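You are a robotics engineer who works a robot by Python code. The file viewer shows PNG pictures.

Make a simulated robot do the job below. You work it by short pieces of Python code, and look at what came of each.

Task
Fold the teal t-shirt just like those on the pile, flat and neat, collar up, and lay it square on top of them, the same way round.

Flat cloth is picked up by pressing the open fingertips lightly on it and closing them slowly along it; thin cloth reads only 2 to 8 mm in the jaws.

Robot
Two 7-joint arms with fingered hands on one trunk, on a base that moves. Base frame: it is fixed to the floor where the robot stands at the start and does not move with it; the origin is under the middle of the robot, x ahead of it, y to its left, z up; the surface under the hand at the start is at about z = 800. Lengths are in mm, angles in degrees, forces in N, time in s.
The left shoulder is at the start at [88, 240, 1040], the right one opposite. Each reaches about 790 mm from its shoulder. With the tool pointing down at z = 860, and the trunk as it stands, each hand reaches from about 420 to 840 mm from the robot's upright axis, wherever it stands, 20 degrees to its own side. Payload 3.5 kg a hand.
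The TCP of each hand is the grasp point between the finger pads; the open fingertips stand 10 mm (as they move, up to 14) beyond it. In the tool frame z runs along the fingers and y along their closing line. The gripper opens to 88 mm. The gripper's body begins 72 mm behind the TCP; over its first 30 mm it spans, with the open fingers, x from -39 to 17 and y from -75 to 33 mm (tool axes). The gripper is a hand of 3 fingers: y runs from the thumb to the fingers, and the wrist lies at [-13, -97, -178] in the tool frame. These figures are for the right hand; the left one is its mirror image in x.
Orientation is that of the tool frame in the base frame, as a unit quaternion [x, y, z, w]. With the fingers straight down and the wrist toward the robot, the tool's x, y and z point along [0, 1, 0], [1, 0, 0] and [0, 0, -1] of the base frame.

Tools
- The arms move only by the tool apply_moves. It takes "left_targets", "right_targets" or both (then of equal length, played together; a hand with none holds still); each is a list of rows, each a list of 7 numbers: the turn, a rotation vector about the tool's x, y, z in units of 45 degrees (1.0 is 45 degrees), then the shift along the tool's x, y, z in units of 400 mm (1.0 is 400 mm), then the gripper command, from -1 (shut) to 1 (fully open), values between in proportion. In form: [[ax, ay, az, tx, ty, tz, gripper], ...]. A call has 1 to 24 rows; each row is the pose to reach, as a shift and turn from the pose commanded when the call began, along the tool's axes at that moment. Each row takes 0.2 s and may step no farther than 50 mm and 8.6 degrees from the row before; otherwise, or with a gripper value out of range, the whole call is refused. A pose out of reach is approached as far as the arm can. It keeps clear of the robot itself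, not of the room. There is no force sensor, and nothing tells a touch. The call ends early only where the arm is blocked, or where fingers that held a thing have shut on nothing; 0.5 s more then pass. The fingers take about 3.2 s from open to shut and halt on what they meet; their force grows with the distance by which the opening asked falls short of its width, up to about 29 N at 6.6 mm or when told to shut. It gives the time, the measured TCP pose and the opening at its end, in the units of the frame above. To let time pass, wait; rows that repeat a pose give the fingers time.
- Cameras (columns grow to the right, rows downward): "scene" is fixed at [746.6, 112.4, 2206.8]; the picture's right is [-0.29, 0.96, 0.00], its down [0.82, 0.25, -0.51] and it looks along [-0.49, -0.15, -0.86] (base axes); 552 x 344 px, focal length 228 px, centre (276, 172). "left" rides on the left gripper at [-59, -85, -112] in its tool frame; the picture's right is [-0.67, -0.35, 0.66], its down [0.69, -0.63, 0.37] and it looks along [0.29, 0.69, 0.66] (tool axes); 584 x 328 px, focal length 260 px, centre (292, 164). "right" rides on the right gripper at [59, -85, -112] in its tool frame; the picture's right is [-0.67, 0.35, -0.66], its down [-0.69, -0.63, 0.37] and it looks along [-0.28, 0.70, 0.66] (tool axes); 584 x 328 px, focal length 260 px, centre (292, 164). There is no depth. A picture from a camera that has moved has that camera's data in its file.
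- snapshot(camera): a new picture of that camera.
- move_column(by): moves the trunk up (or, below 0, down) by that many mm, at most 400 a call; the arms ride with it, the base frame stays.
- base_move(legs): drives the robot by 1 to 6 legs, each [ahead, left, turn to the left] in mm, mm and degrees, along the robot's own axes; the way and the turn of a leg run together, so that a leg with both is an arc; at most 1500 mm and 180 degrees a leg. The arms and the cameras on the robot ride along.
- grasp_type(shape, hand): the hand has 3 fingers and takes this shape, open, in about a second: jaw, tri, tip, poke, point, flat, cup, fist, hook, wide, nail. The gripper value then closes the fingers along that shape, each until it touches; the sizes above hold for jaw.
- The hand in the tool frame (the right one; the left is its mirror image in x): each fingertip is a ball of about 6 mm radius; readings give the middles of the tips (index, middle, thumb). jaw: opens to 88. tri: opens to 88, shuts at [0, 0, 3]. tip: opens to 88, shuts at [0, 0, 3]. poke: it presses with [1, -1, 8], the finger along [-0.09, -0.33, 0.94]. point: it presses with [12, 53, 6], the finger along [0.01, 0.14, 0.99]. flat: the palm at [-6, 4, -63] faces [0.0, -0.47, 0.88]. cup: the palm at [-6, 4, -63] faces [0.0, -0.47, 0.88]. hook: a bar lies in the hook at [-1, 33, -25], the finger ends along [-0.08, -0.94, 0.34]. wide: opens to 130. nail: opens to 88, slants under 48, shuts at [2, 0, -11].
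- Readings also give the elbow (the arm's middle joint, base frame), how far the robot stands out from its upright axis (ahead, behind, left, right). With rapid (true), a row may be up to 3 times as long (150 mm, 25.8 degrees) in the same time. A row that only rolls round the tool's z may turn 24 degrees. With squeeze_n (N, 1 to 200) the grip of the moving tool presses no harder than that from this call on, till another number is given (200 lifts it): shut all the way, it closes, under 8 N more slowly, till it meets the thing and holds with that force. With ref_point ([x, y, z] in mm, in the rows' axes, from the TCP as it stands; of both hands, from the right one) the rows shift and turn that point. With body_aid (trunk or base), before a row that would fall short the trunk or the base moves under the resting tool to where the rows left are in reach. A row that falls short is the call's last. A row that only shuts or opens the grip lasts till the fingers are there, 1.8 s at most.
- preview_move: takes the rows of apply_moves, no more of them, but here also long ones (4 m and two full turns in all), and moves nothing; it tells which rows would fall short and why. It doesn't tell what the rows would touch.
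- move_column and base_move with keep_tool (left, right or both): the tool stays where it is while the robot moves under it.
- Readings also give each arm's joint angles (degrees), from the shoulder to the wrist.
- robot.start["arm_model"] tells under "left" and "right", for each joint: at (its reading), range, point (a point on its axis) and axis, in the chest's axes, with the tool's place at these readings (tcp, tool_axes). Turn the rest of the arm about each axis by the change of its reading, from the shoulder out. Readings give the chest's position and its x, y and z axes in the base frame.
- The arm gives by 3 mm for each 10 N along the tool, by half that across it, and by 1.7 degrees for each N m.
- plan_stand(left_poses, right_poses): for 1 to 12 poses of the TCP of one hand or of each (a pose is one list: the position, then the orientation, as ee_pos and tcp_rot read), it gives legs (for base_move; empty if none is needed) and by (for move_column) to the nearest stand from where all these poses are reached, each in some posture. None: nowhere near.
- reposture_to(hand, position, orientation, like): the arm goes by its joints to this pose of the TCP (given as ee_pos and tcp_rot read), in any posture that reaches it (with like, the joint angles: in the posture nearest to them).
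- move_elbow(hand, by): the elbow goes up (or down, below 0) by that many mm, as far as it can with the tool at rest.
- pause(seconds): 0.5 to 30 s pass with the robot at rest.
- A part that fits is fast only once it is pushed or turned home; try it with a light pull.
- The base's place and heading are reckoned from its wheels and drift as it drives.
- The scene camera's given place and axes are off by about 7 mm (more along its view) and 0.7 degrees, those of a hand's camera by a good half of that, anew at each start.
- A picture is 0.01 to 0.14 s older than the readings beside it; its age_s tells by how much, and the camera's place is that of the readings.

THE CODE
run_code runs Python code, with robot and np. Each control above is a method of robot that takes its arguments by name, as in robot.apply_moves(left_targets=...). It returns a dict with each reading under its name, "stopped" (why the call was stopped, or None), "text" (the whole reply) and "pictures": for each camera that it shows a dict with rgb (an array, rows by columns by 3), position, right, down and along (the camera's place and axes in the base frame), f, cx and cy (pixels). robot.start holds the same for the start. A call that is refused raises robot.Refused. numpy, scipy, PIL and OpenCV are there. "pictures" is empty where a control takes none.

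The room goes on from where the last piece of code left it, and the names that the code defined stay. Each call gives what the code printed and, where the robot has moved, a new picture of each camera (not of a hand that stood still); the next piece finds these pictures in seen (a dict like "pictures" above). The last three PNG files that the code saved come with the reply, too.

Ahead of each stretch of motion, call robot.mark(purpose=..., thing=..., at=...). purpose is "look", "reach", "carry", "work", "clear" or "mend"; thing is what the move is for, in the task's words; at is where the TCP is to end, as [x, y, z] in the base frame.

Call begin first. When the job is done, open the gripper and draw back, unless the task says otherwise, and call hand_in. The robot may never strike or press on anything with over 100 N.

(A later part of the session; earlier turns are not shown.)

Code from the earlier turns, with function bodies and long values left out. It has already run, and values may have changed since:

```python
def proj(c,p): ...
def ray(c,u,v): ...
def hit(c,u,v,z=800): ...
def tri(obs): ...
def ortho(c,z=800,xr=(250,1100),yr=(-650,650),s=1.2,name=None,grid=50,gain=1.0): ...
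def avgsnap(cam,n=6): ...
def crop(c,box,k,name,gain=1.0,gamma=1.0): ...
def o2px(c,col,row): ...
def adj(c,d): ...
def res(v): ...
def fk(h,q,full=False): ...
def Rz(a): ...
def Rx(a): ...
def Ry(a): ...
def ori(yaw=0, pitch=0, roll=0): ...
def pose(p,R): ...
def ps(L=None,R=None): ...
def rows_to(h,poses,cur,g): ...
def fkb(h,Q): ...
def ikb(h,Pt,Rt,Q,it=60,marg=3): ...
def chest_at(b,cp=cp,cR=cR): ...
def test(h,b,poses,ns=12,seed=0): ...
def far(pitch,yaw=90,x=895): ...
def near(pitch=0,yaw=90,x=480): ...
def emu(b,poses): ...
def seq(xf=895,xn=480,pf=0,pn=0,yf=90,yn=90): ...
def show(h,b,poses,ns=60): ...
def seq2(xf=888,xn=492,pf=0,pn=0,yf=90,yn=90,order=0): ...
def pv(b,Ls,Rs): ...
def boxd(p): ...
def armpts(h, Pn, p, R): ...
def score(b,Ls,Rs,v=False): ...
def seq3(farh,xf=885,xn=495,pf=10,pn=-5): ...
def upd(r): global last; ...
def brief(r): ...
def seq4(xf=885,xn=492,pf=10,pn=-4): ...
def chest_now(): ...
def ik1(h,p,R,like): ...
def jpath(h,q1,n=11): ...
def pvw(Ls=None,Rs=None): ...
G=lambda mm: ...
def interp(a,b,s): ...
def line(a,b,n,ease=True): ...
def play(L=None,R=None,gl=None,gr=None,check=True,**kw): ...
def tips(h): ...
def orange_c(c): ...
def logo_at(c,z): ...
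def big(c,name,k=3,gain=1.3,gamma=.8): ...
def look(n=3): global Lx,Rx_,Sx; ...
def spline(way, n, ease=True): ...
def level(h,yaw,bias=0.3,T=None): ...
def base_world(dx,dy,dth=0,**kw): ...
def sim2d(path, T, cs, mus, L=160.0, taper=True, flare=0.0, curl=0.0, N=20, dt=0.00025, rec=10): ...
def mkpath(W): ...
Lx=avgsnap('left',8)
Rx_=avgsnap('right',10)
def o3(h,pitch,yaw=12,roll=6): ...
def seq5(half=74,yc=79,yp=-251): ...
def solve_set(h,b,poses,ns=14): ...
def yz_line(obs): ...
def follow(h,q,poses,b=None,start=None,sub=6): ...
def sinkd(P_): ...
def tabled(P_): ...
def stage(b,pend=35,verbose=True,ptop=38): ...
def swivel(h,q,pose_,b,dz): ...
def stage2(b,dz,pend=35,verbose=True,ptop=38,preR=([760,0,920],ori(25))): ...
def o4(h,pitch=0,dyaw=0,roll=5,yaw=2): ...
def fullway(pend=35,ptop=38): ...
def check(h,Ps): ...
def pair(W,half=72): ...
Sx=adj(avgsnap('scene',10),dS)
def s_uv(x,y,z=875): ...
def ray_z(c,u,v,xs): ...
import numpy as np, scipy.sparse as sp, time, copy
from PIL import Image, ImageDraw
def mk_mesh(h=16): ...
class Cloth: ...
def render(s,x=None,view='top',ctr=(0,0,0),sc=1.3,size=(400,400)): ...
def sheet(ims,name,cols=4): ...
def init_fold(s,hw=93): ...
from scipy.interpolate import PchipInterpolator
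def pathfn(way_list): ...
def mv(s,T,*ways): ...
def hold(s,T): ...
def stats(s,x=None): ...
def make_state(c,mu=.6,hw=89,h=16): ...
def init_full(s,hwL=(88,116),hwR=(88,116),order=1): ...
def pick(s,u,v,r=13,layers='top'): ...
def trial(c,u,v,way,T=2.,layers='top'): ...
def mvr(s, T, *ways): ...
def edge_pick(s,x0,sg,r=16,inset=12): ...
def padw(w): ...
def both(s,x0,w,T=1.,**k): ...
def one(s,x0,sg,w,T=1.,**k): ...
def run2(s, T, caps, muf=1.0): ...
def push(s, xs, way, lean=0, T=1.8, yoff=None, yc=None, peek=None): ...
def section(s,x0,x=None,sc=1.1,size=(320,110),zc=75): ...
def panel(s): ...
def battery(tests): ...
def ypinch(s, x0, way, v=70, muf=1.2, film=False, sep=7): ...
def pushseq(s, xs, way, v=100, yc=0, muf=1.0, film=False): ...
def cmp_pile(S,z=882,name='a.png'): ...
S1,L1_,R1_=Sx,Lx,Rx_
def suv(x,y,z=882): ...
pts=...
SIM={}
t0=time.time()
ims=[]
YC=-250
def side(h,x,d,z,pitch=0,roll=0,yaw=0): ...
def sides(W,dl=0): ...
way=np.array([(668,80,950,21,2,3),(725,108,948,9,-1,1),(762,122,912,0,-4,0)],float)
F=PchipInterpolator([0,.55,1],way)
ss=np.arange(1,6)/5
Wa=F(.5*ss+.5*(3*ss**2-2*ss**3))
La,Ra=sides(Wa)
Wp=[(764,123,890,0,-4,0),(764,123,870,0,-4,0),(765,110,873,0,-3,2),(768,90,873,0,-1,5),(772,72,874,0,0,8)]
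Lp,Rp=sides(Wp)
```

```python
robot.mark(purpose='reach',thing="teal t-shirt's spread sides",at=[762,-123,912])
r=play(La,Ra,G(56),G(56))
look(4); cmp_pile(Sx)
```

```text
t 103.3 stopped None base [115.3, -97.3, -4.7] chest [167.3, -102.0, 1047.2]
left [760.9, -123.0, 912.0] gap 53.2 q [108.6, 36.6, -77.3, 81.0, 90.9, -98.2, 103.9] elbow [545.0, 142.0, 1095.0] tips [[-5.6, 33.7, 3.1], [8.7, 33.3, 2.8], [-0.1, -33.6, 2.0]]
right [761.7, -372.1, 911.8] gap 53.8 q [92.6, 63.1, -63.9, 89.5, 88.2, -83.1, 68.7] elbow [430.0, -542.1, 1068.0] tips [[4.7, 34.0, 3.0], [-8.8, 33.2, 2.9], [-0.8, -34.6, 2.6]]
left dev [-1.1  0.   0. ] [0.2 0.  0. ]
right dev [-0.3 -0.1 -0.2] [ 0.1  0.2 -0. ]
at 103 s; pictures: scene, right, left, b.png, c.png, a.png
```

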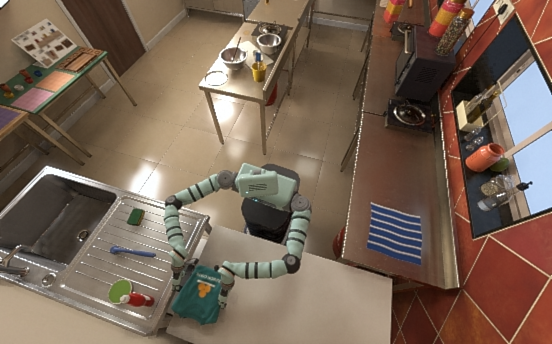

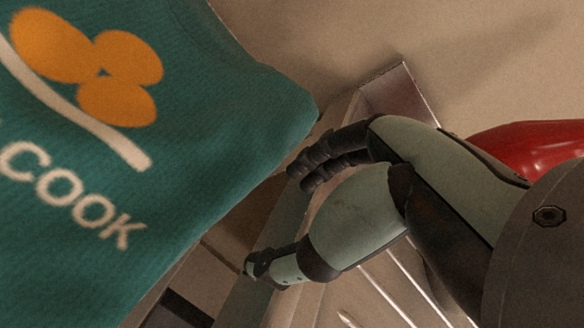

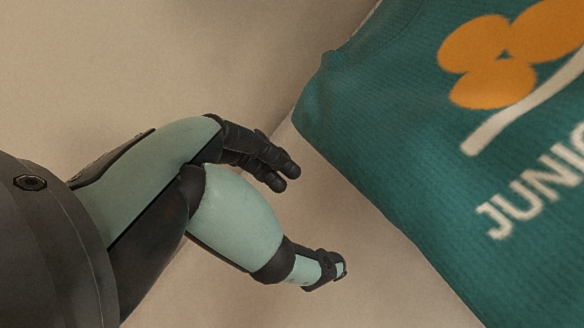

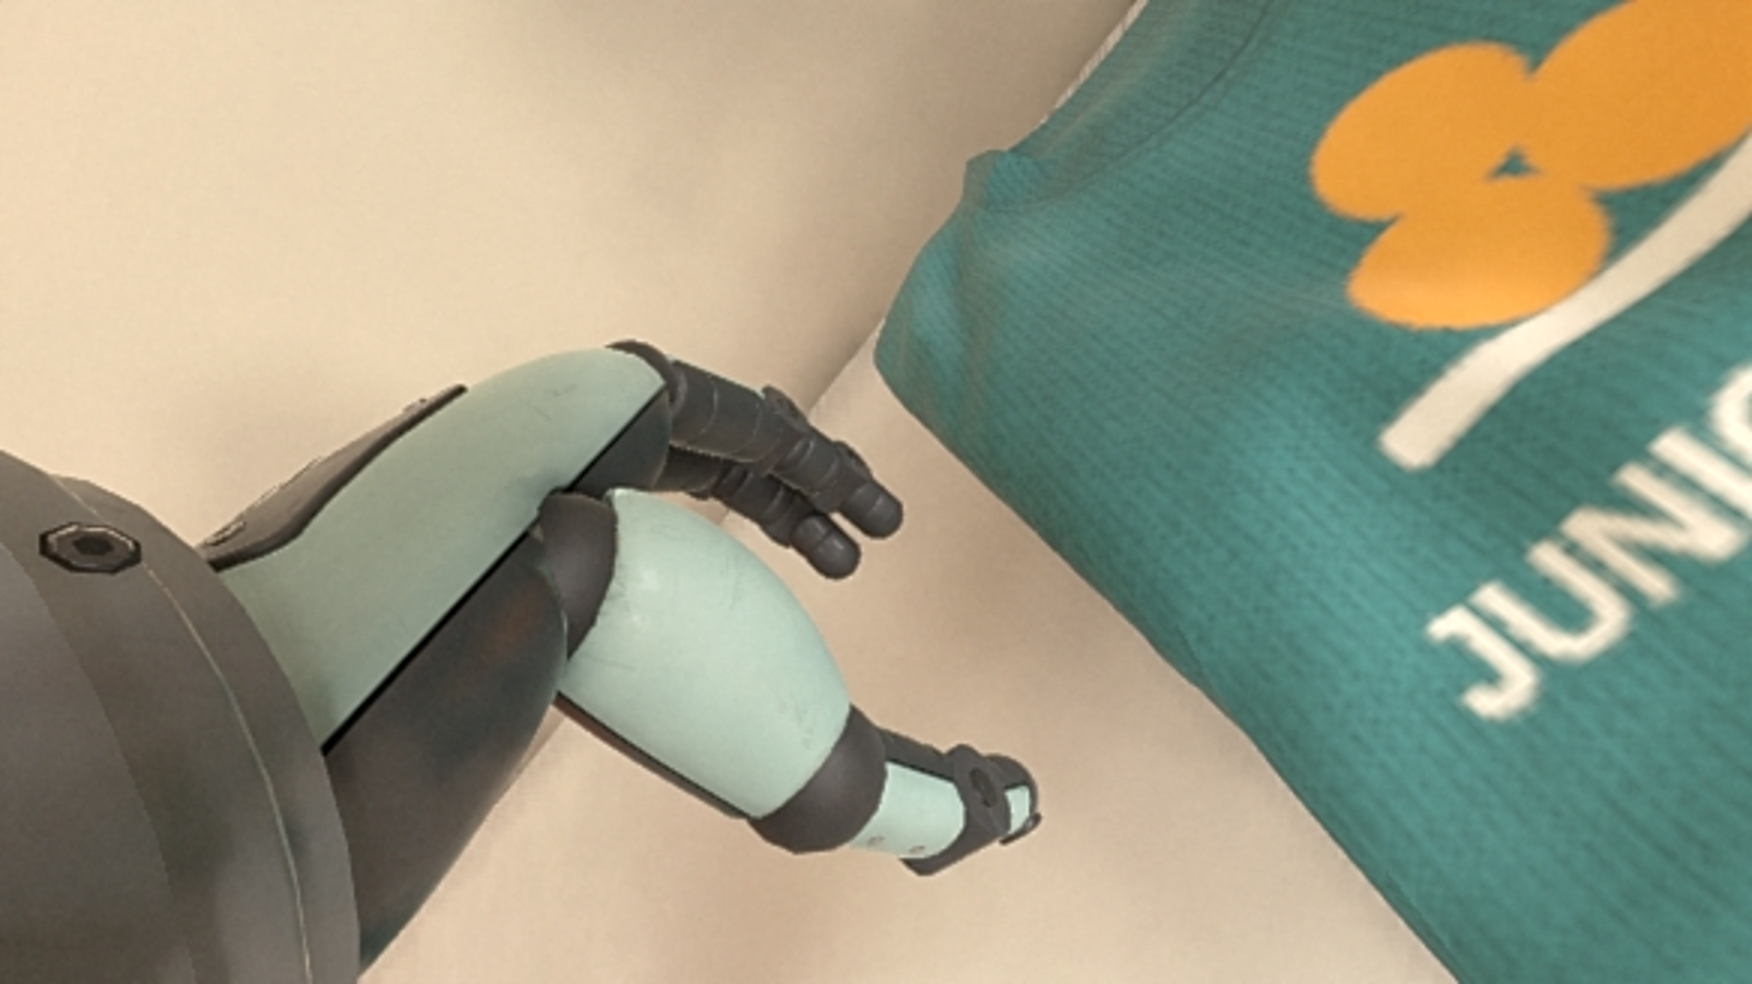

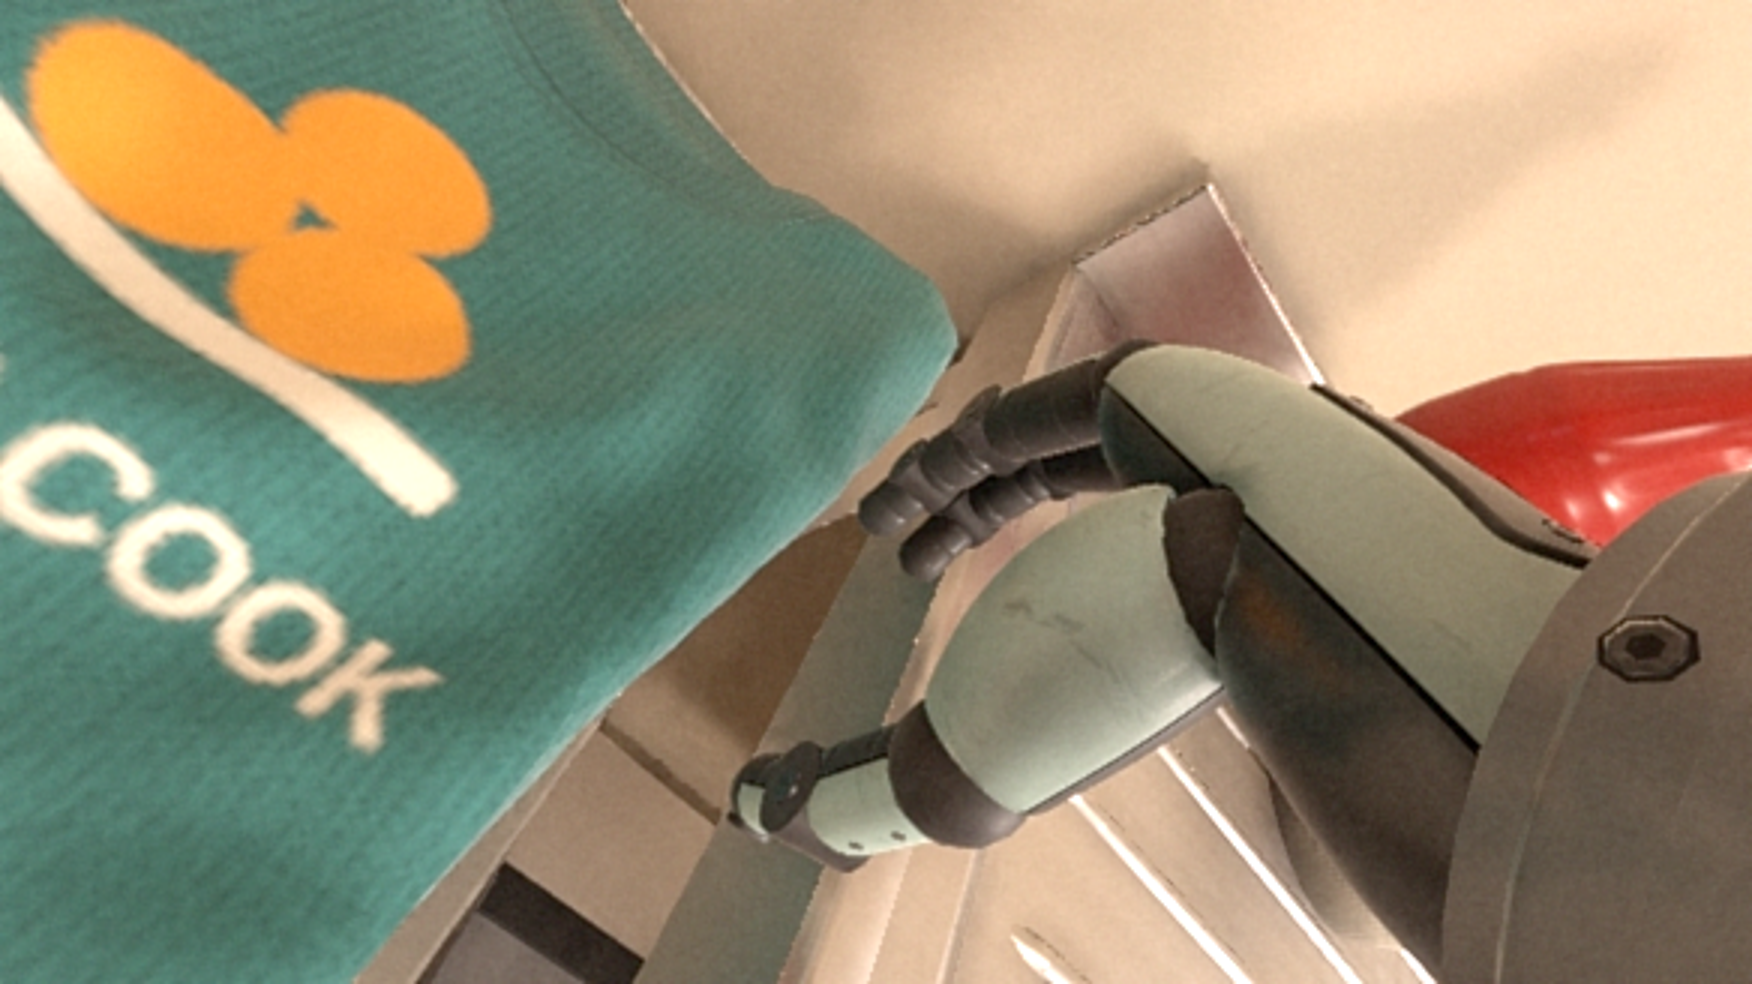

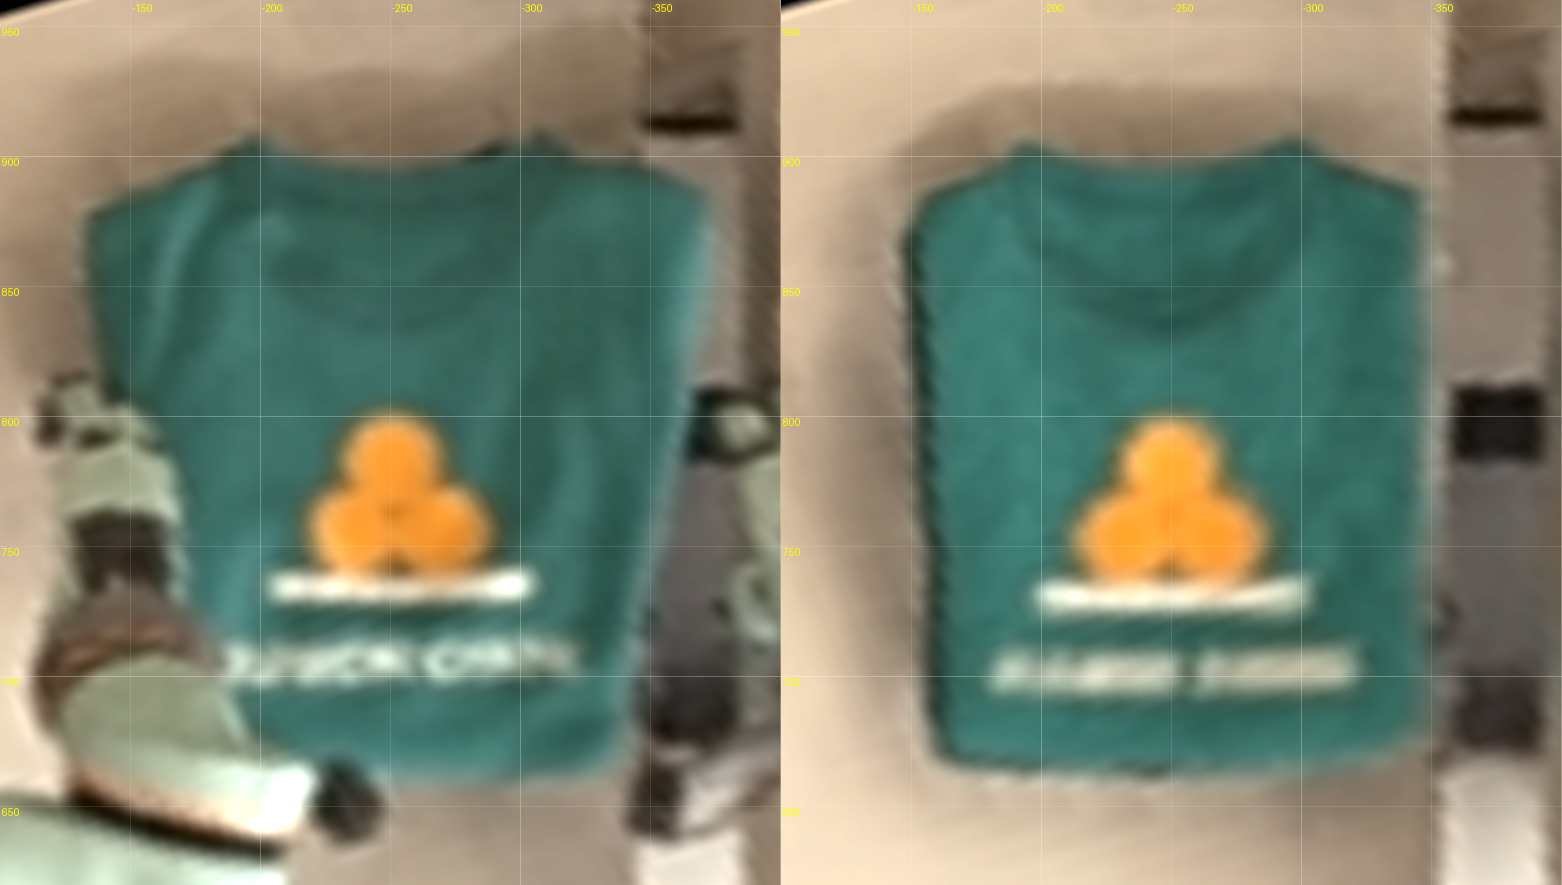

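```python
S2,L2_,R2_=Sx,Lx,Rx_
def rz(c,p,zs): return [hit(c,p[0]/3,p[1]/3,z)[:2].round() for z in zs]
print('left edge at z 865,875,885')
for p in [(876,360),(930,432),(1000,498),(1100,597),(1200,690),(1350,860)]: print(p,rz(Lx,p,(865,875,885)))
print('right edge')
for p in [(957,340),(915,415),(860,475),(800,535),(700,625),(600,712),(400,925)]: print(p,rz(Rx_,p,(865,875,885)))
print('sink edge z 890,900,910')
for p in [(935,590),(885,720),(822,870),(782,975),(1025,375)]: print(p,rz(Rx_,p,(890,900,910)))
print(tri([(Lx,1512/3,168/3),(Rx_,308/3,216/3),(L1_,1193/3,402/3),(R1_,580/3,414/3)]))
print('tips px',proj(Rx_,tips('right'))[0]*3 if np.shape(tips('right'))==(3,3) else tips('right'))
```

```text
left edge at z 865,875,885
(876, 360) [array([ 888., -135.]), array([ 874., -139.]), array([ 861., -142.])]
(930, 432) [array([ 844., -136.]), array([ 833., -140.]), array([ 823., -143.])]
(1000, 498) [array([ 807., -142.]), array([ 798., -145.]), array([ 790., -148.])]
(1100, 597) [array([ 766., -147.]), array([ 760., -150.]), array([ 754., -153.])]
(1200, 690) [array([ 736., -152.]), array([ 732., -154.]), array([ 729., -157.])]
(1350, 860) [array([ 700., -154.]), array([ 699., -156.]), array([ 697., -158.])]
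right edge
(957, 340) [array([ 938., -384.]), array([ 921., -379.]), array([ 904., -374.])]
(915, 415) [array([ 885., -385.]), array([ 872., -379.]), array([ 859., -374.])]
(860, 475) [array([ 844., -378.]), array([ 833., -373.]), array([ 823., -369.])]
(800, 535) [array([ 810., -372.]), array([ 801., -368.]), array([ 793., -363.])]
(700, 625) [array([ 769., -362.]), array([ 763., -359.]), array([ 757., -355.])]
(600, 712) [array([ 739., -355.]), array([ 735., -352.]), array([ 731., -349.])]
(400, 925) [array([ 693., -349.]), array([ 692., -346.]), array([ 691., -343.])]
sink edge z 890,900,910
(935, 590) [array([ 809., -403.]), array([ 799., -395.]), array([ 789., -388.])]
(885, 720) [array([ 769., -404.]), array([ 762., -396.]), array([ 755., -389.])]
(822, 870) [array([ 733., -403.]), array([ 728., -396.]), array([ 724., -388.])]
(782, 975) [array([ 713., -404.]), array([ 711., -397.]), array([ 708., -389.])]
(1025, 375) [array([ 919., -403.]), array([ 900., -396.]), array([ 882., -388.])]
(array([ 767.21, -253.87,  876.52]), [1.7209768098619875, 0.937264392075793, 0.9998799156740547, 1.7690879671676023])
tips px [[884.23 510.58]
 [922.75 552.77]
 [766.14 801.49]]
at 103 s; pictures: none, as the robot has not moved
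```

```python
robot.mark(purpose='work',thing="teal t-shirt's spread sides, tucked in",at=[772,-178,874])
WR=[(756,123.5,896,0,-4,0),(754,124,877,0,-4,0),(754,122,870,0,-4,0),(757,108,872.5,0,-3,2),(764,89,873,0,-1,5),(772,72,874,0,0,8)]
WL=[(757,124,896,0,-4,0),(755,120,877,0,-4,0),(755,116,870,0,-4,0),(758,105,872.5,0,-3,2),(765,88,873,0,-1,5),(773,72,874,0,0,8)]
Lp=[side('left',*w) for w in WL]; Rp=[side('right',*w) for w in WR]
r=play(Lp,Rp)
look(4); cmp_pile(Sx)
```

```text
t 104.9 stopped None base [115.3, -97.3, -4.7] chest [167.6, -102.0, 1047.9]
left [772.7, -178.0, 873.8] gap 53.2 q [104.1, 28.5, -75.2, 71.7, 82.4, -85.8, 92.6] elbow [547.0, 107.1, 1062.0] tips [[-5.6, 33.7, 3.1], [8.7, 33.3, 2.8], [-0.1, -33.6, 2.0]]
right [772.1, -321.9, 873.8] gap 53.8 q [89.6, 57.1, -64.1, 86.4, 85.5, -74.1, 61.8] elbow [446.0, -523.0, 1044.0] tips [[4.7, 34.0, 3.0], [-8.8, 33.2, 2.9], [-0.8, -34.6, 2.6]]
left dev [-0.3  0.  -0.2] [ 0.1 -0.1 -0. ]
right dev [ 0.1  0.1 -0.2] [ 0.2  0.  -0.3]
at 105 s; pictures: scene, right, left, b.png, c.png, a.png
```

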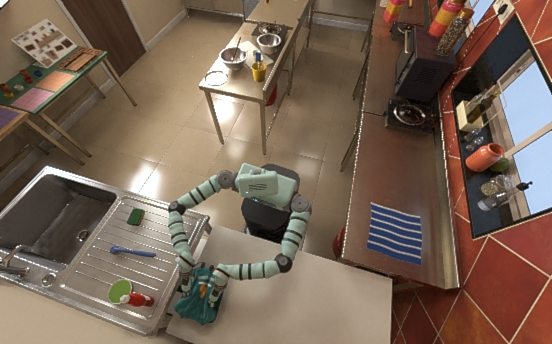

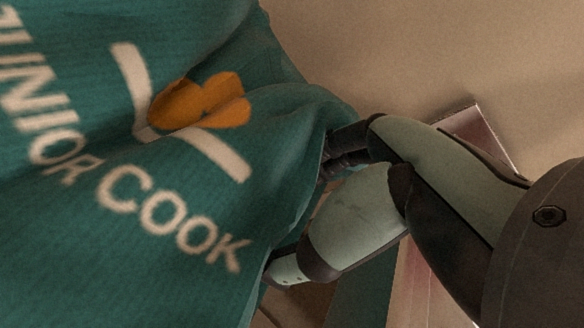

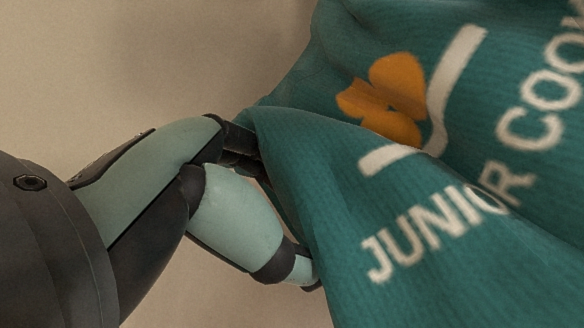

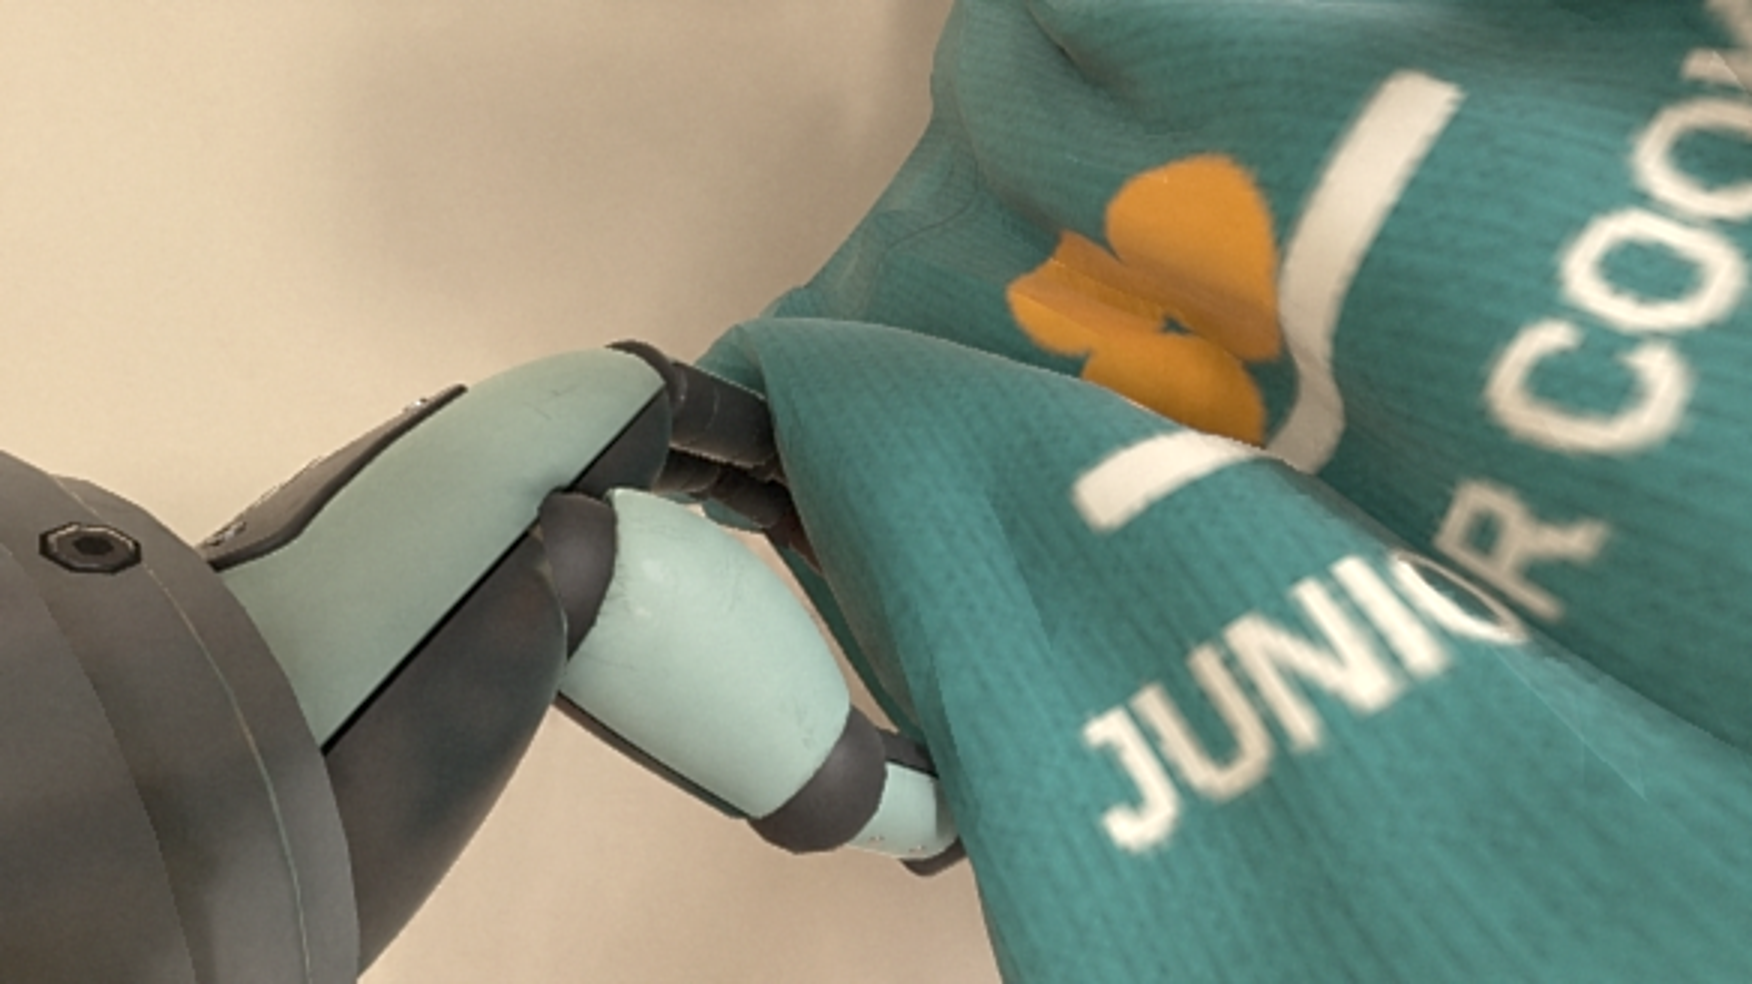

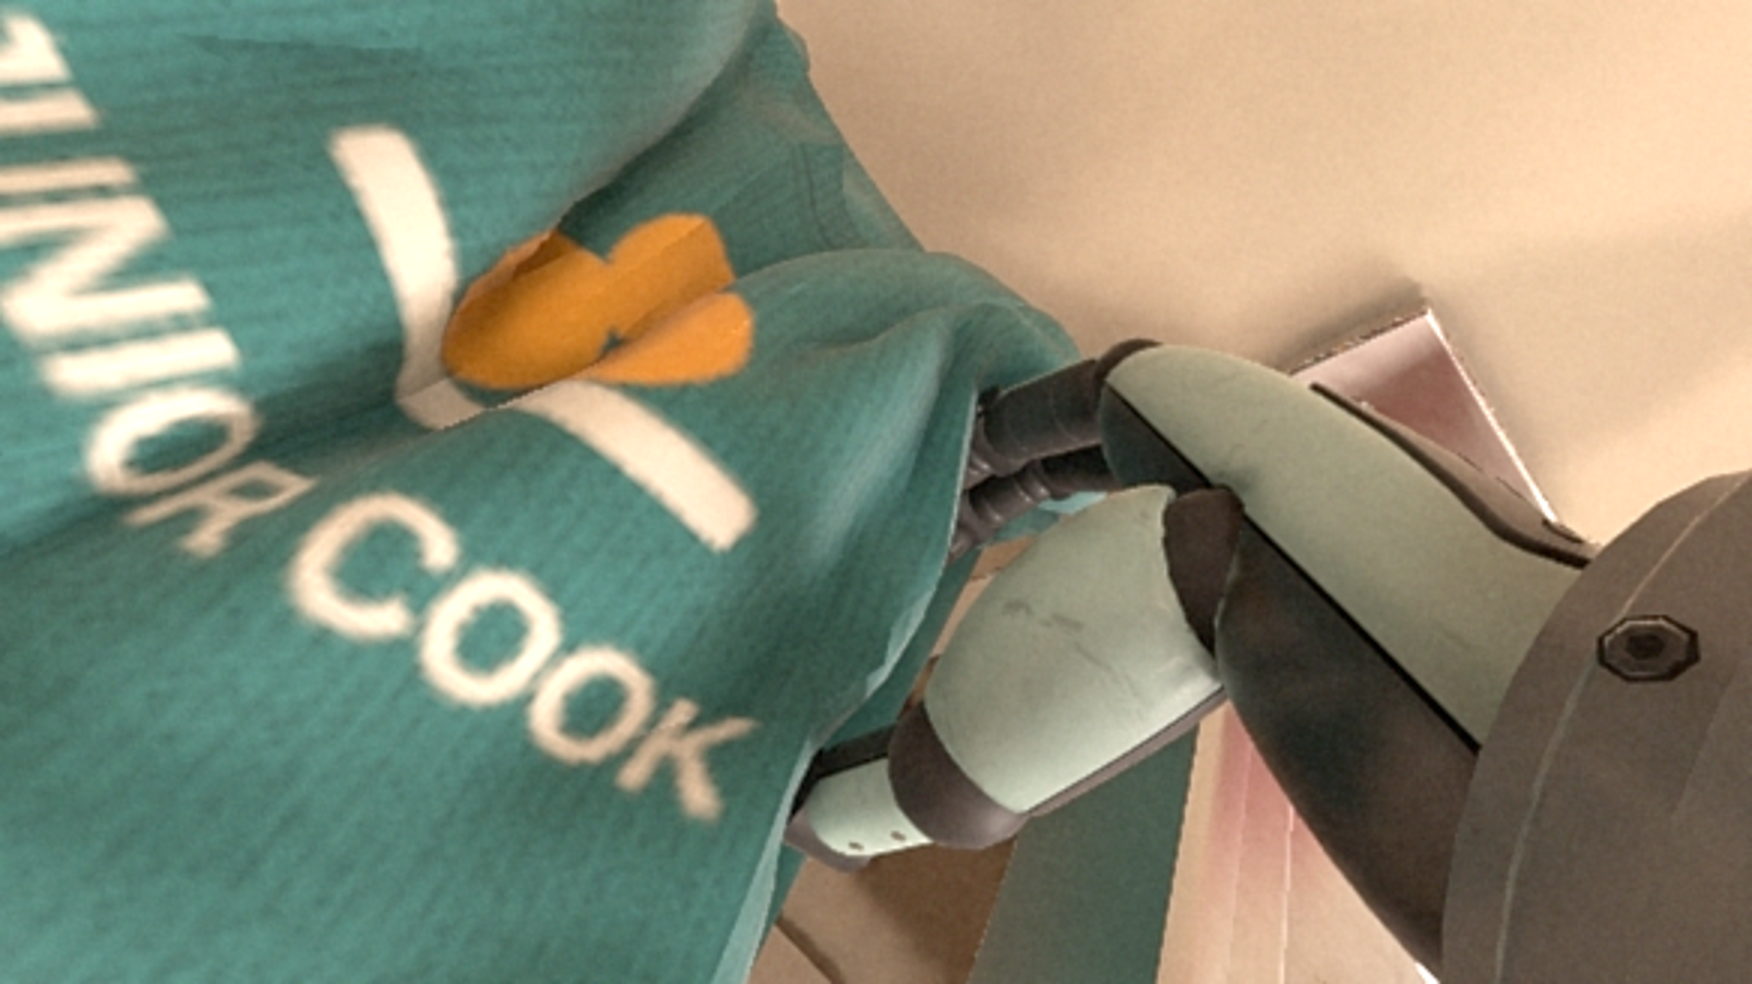

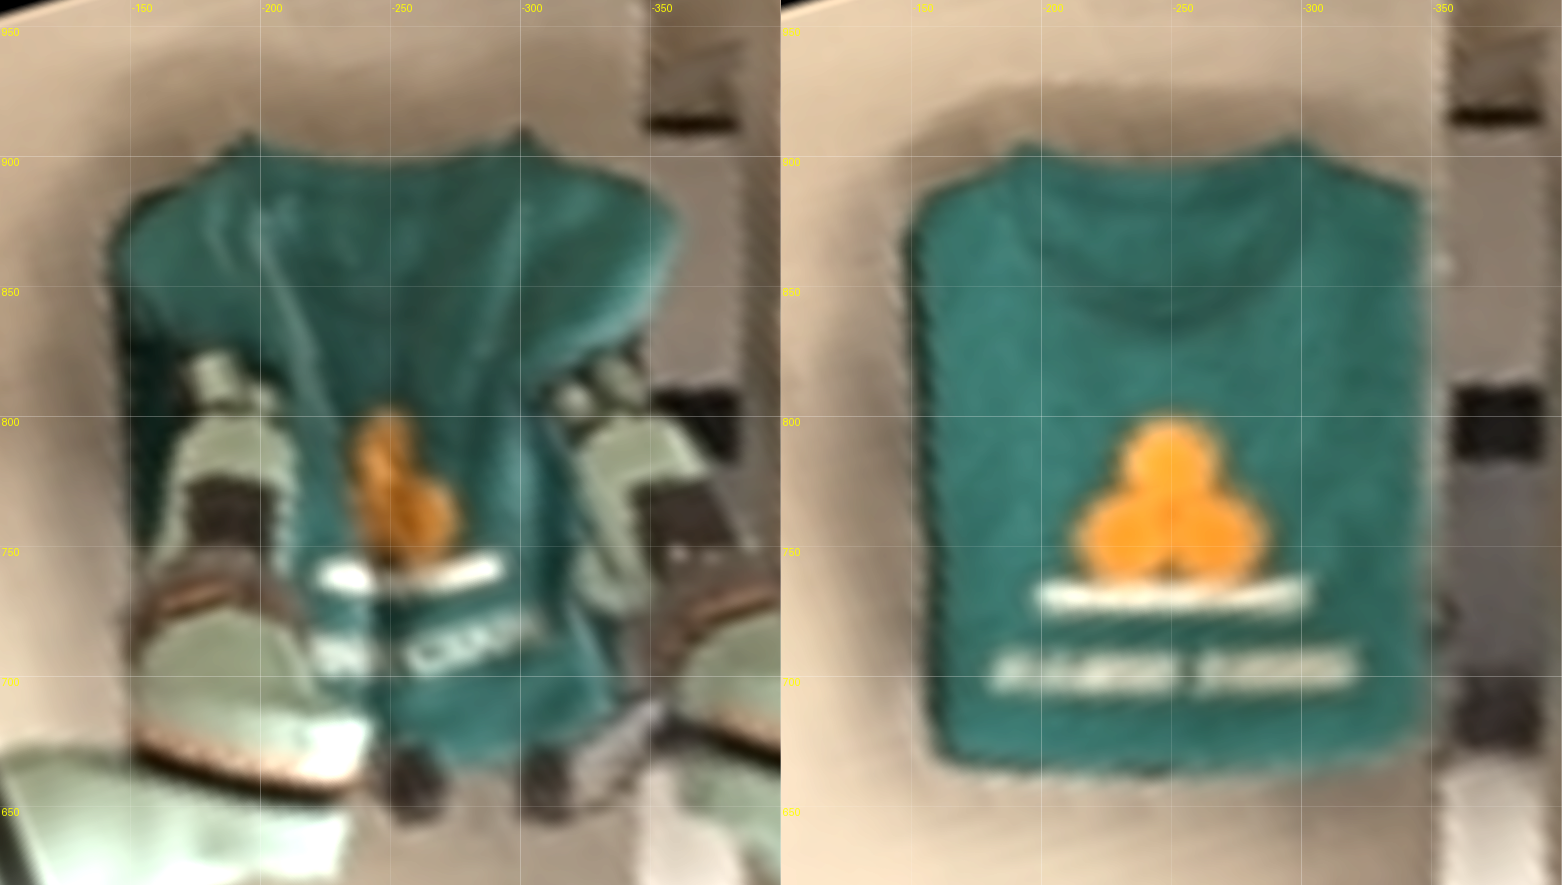

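```python
robot.mark(purpose='clear',thing="teal t-shirt's sides",at=[785,-130,915])
Wb=[(772,90,876,0,-1,5),(772,112,880,0,-3,1),(776,120,897,0,-4,0),(785,120,915,0,-4,0)]
Lb,Rb=sides(Wb)
r=play(Lb,Rb)
look(4); cmp_pile(Sx)
```

```text
t 106.4 stopped None base [115.3, -97.3, -4.7] chest [167.8, -101.9, 1047.9]
left [784.7, -130.1, 915.1] gap 53.6 q [108.0, 33.0, -75.1, 72.5, 89.3, -96.5, 98.0] elbow [546.0, 124.0, 1089.0] tips [[-5.6, 33.7, 3.1], [8.7, 33.3, 2.8], [-0.1, -33.6, 2.0]]
right [785.6, -370.2, 915.3] gap 53.8 q [94.2, 59.1, -64.2, 81.9, 88.6, -82.2, 64.2] elbow [444.0, -525.0, 1068.0] tips [[4.7, 34.0, 3.0], [-8.8, 33.2, 2.9], [-0.8, -34.6, 2.6]]
left dev [-0.3 -0.1  0.1] [-0.   0.1  0. ]
right dev [ 0.6 -0.2  0.3] [0.  0.3 0.3]
at 106 s; pictures: scene, right, left, b.png, c.png, a.png
```

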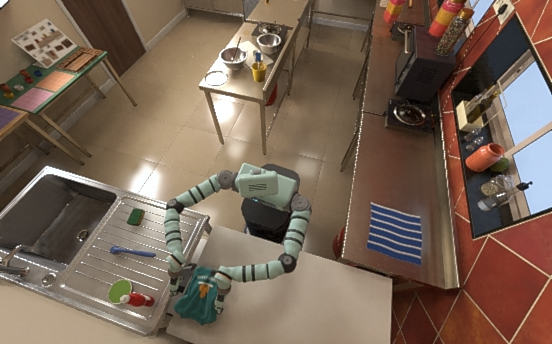

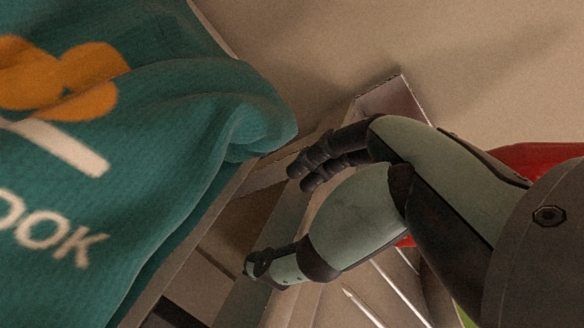

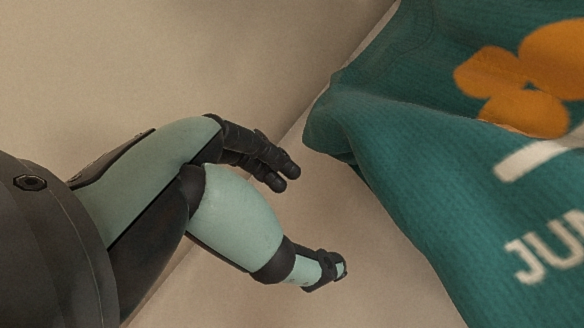

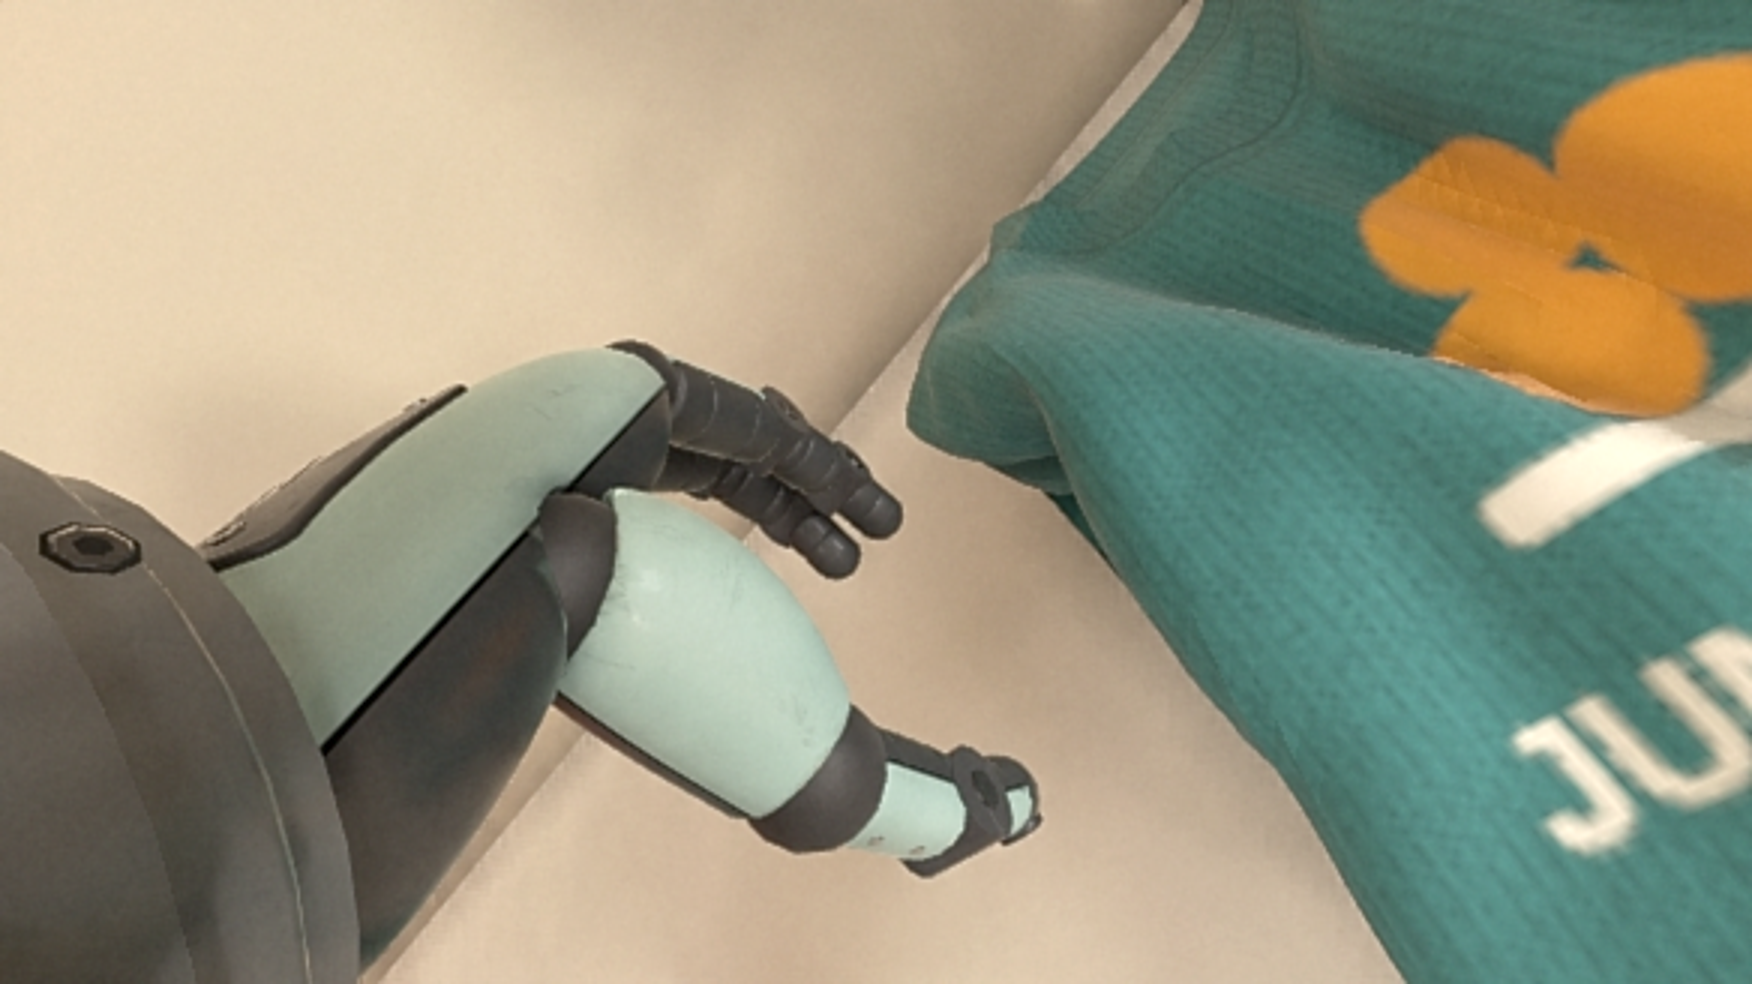

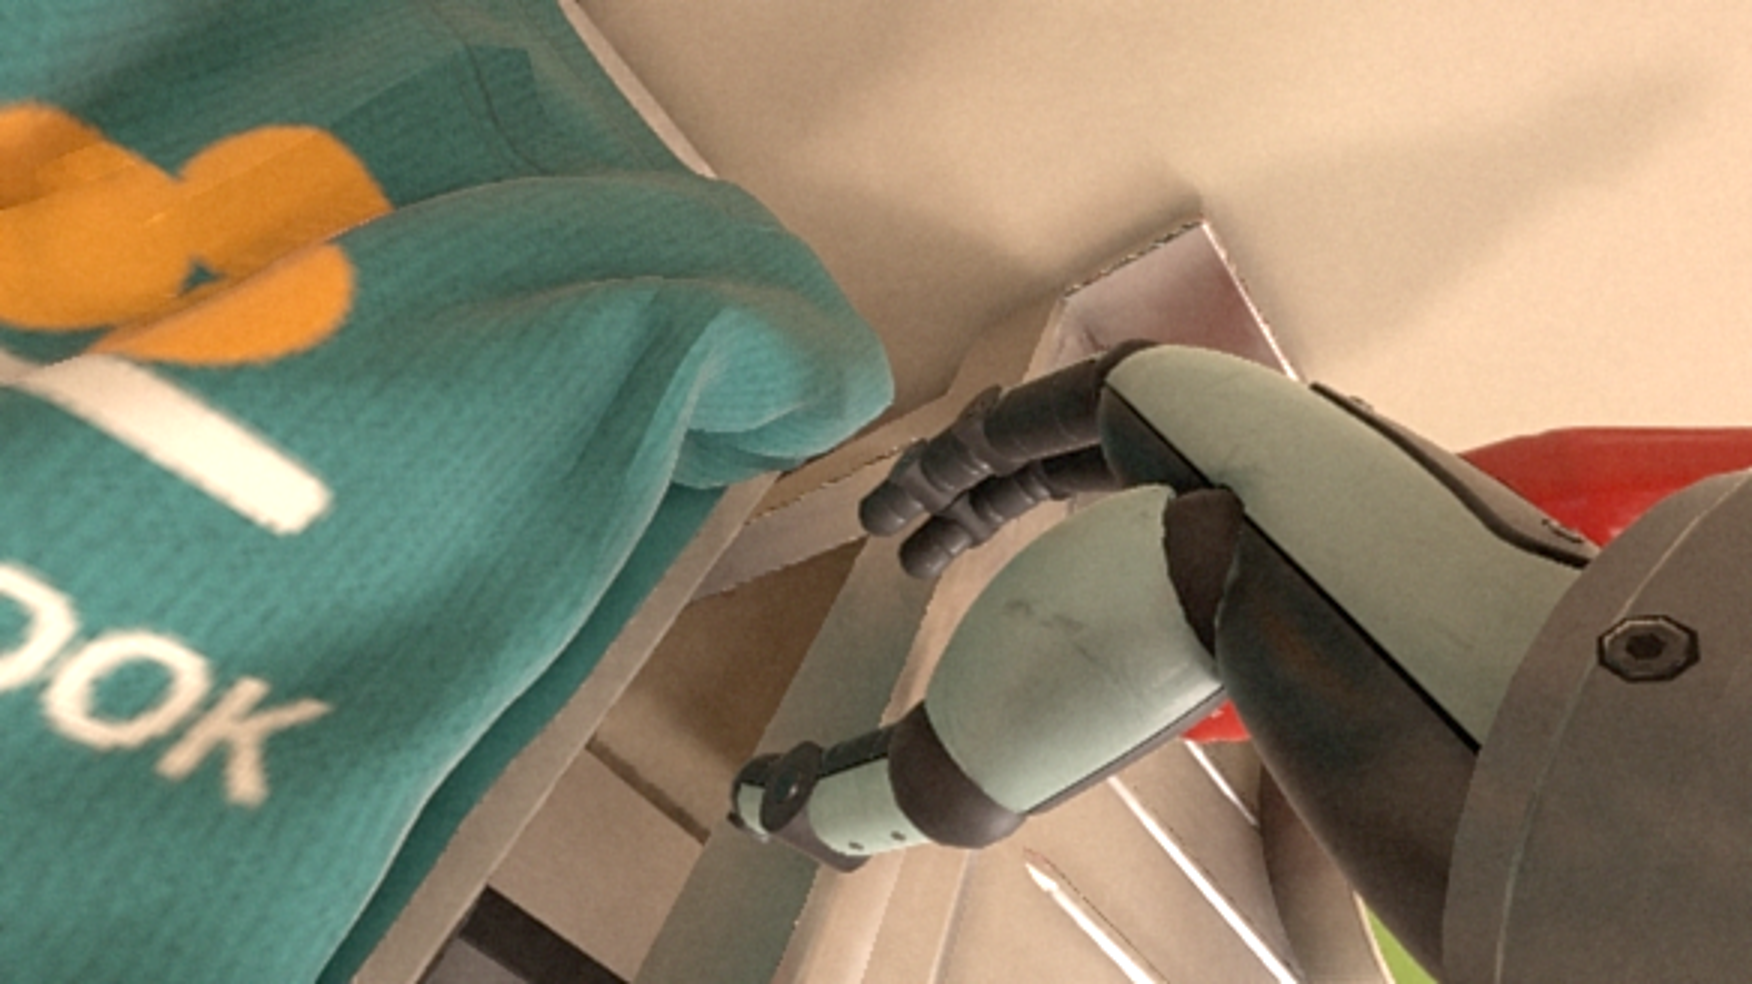

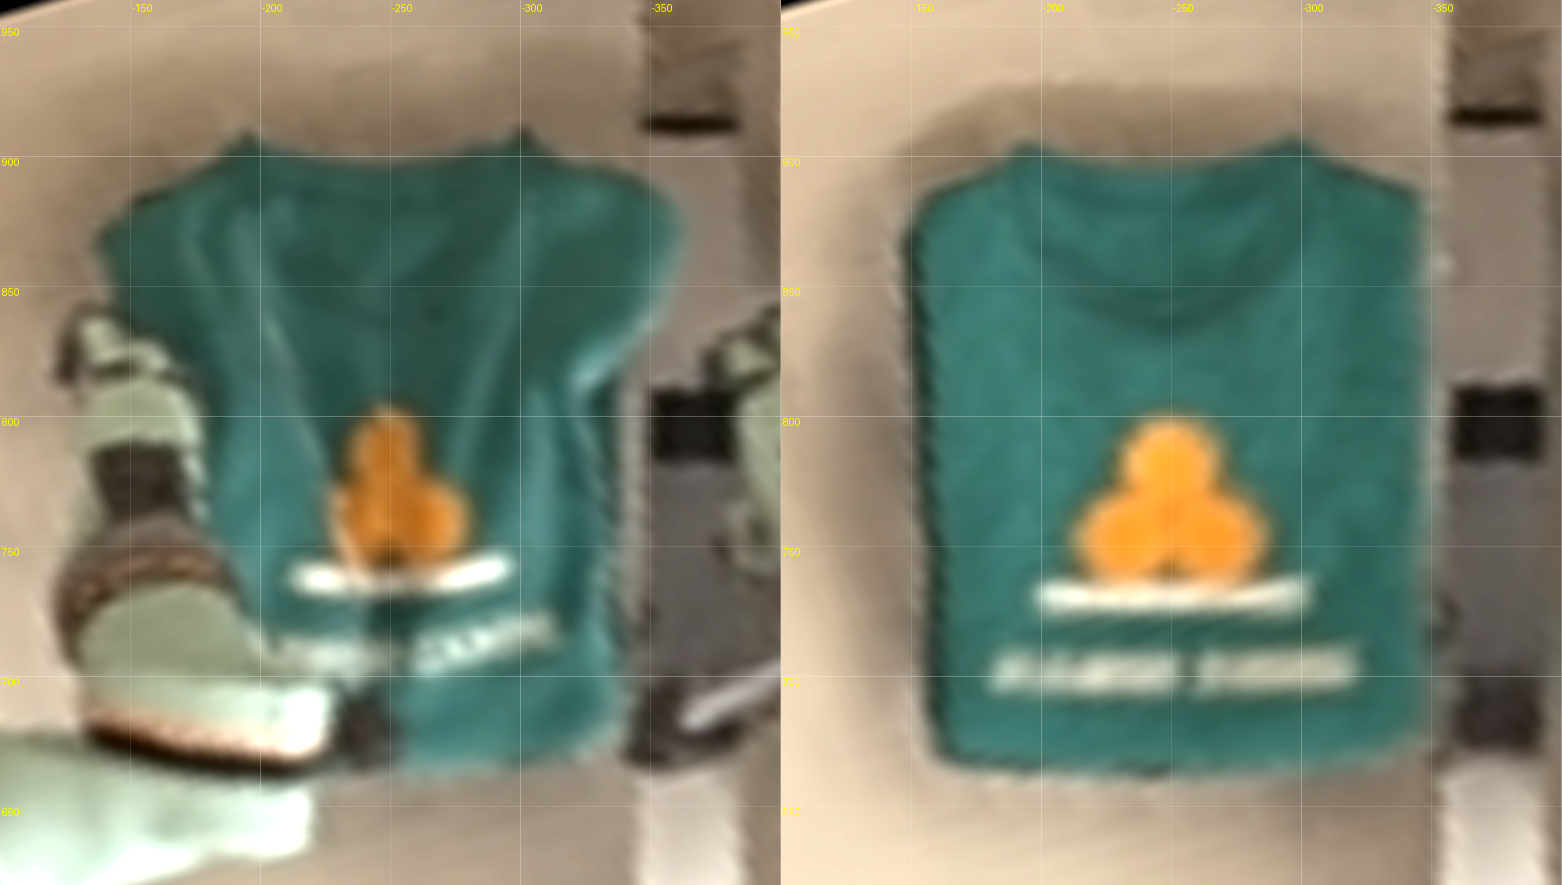

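```python
S3,L3_,R3_=Sx,Lx,Rx_
upd(robot.pause(seconds=3))
look(4)
print(np.abs(Lx['rgb'].astype(float)-L3_['rgb']).mean(),np.abs(Rx_['rgb'].astype(float)-R3_['rgb']).mean())
A=Image.fromarray(np.clip(np.abs(Lx['rgb'].astype(float)-L3_['rgb'])*5,0,255).astype('u1')); B=Image.fromarray(np.clip(np.abs(Rx_['rgb'].astype(float)-R3_['rgb'])*5,0,255).astype('u1'))
sheet([A,B],'a.png',2)
```

```text
1.4289505373649627 4.736717270854215
at 109 s; pictures: scene, b.png, c.png, a.png
```

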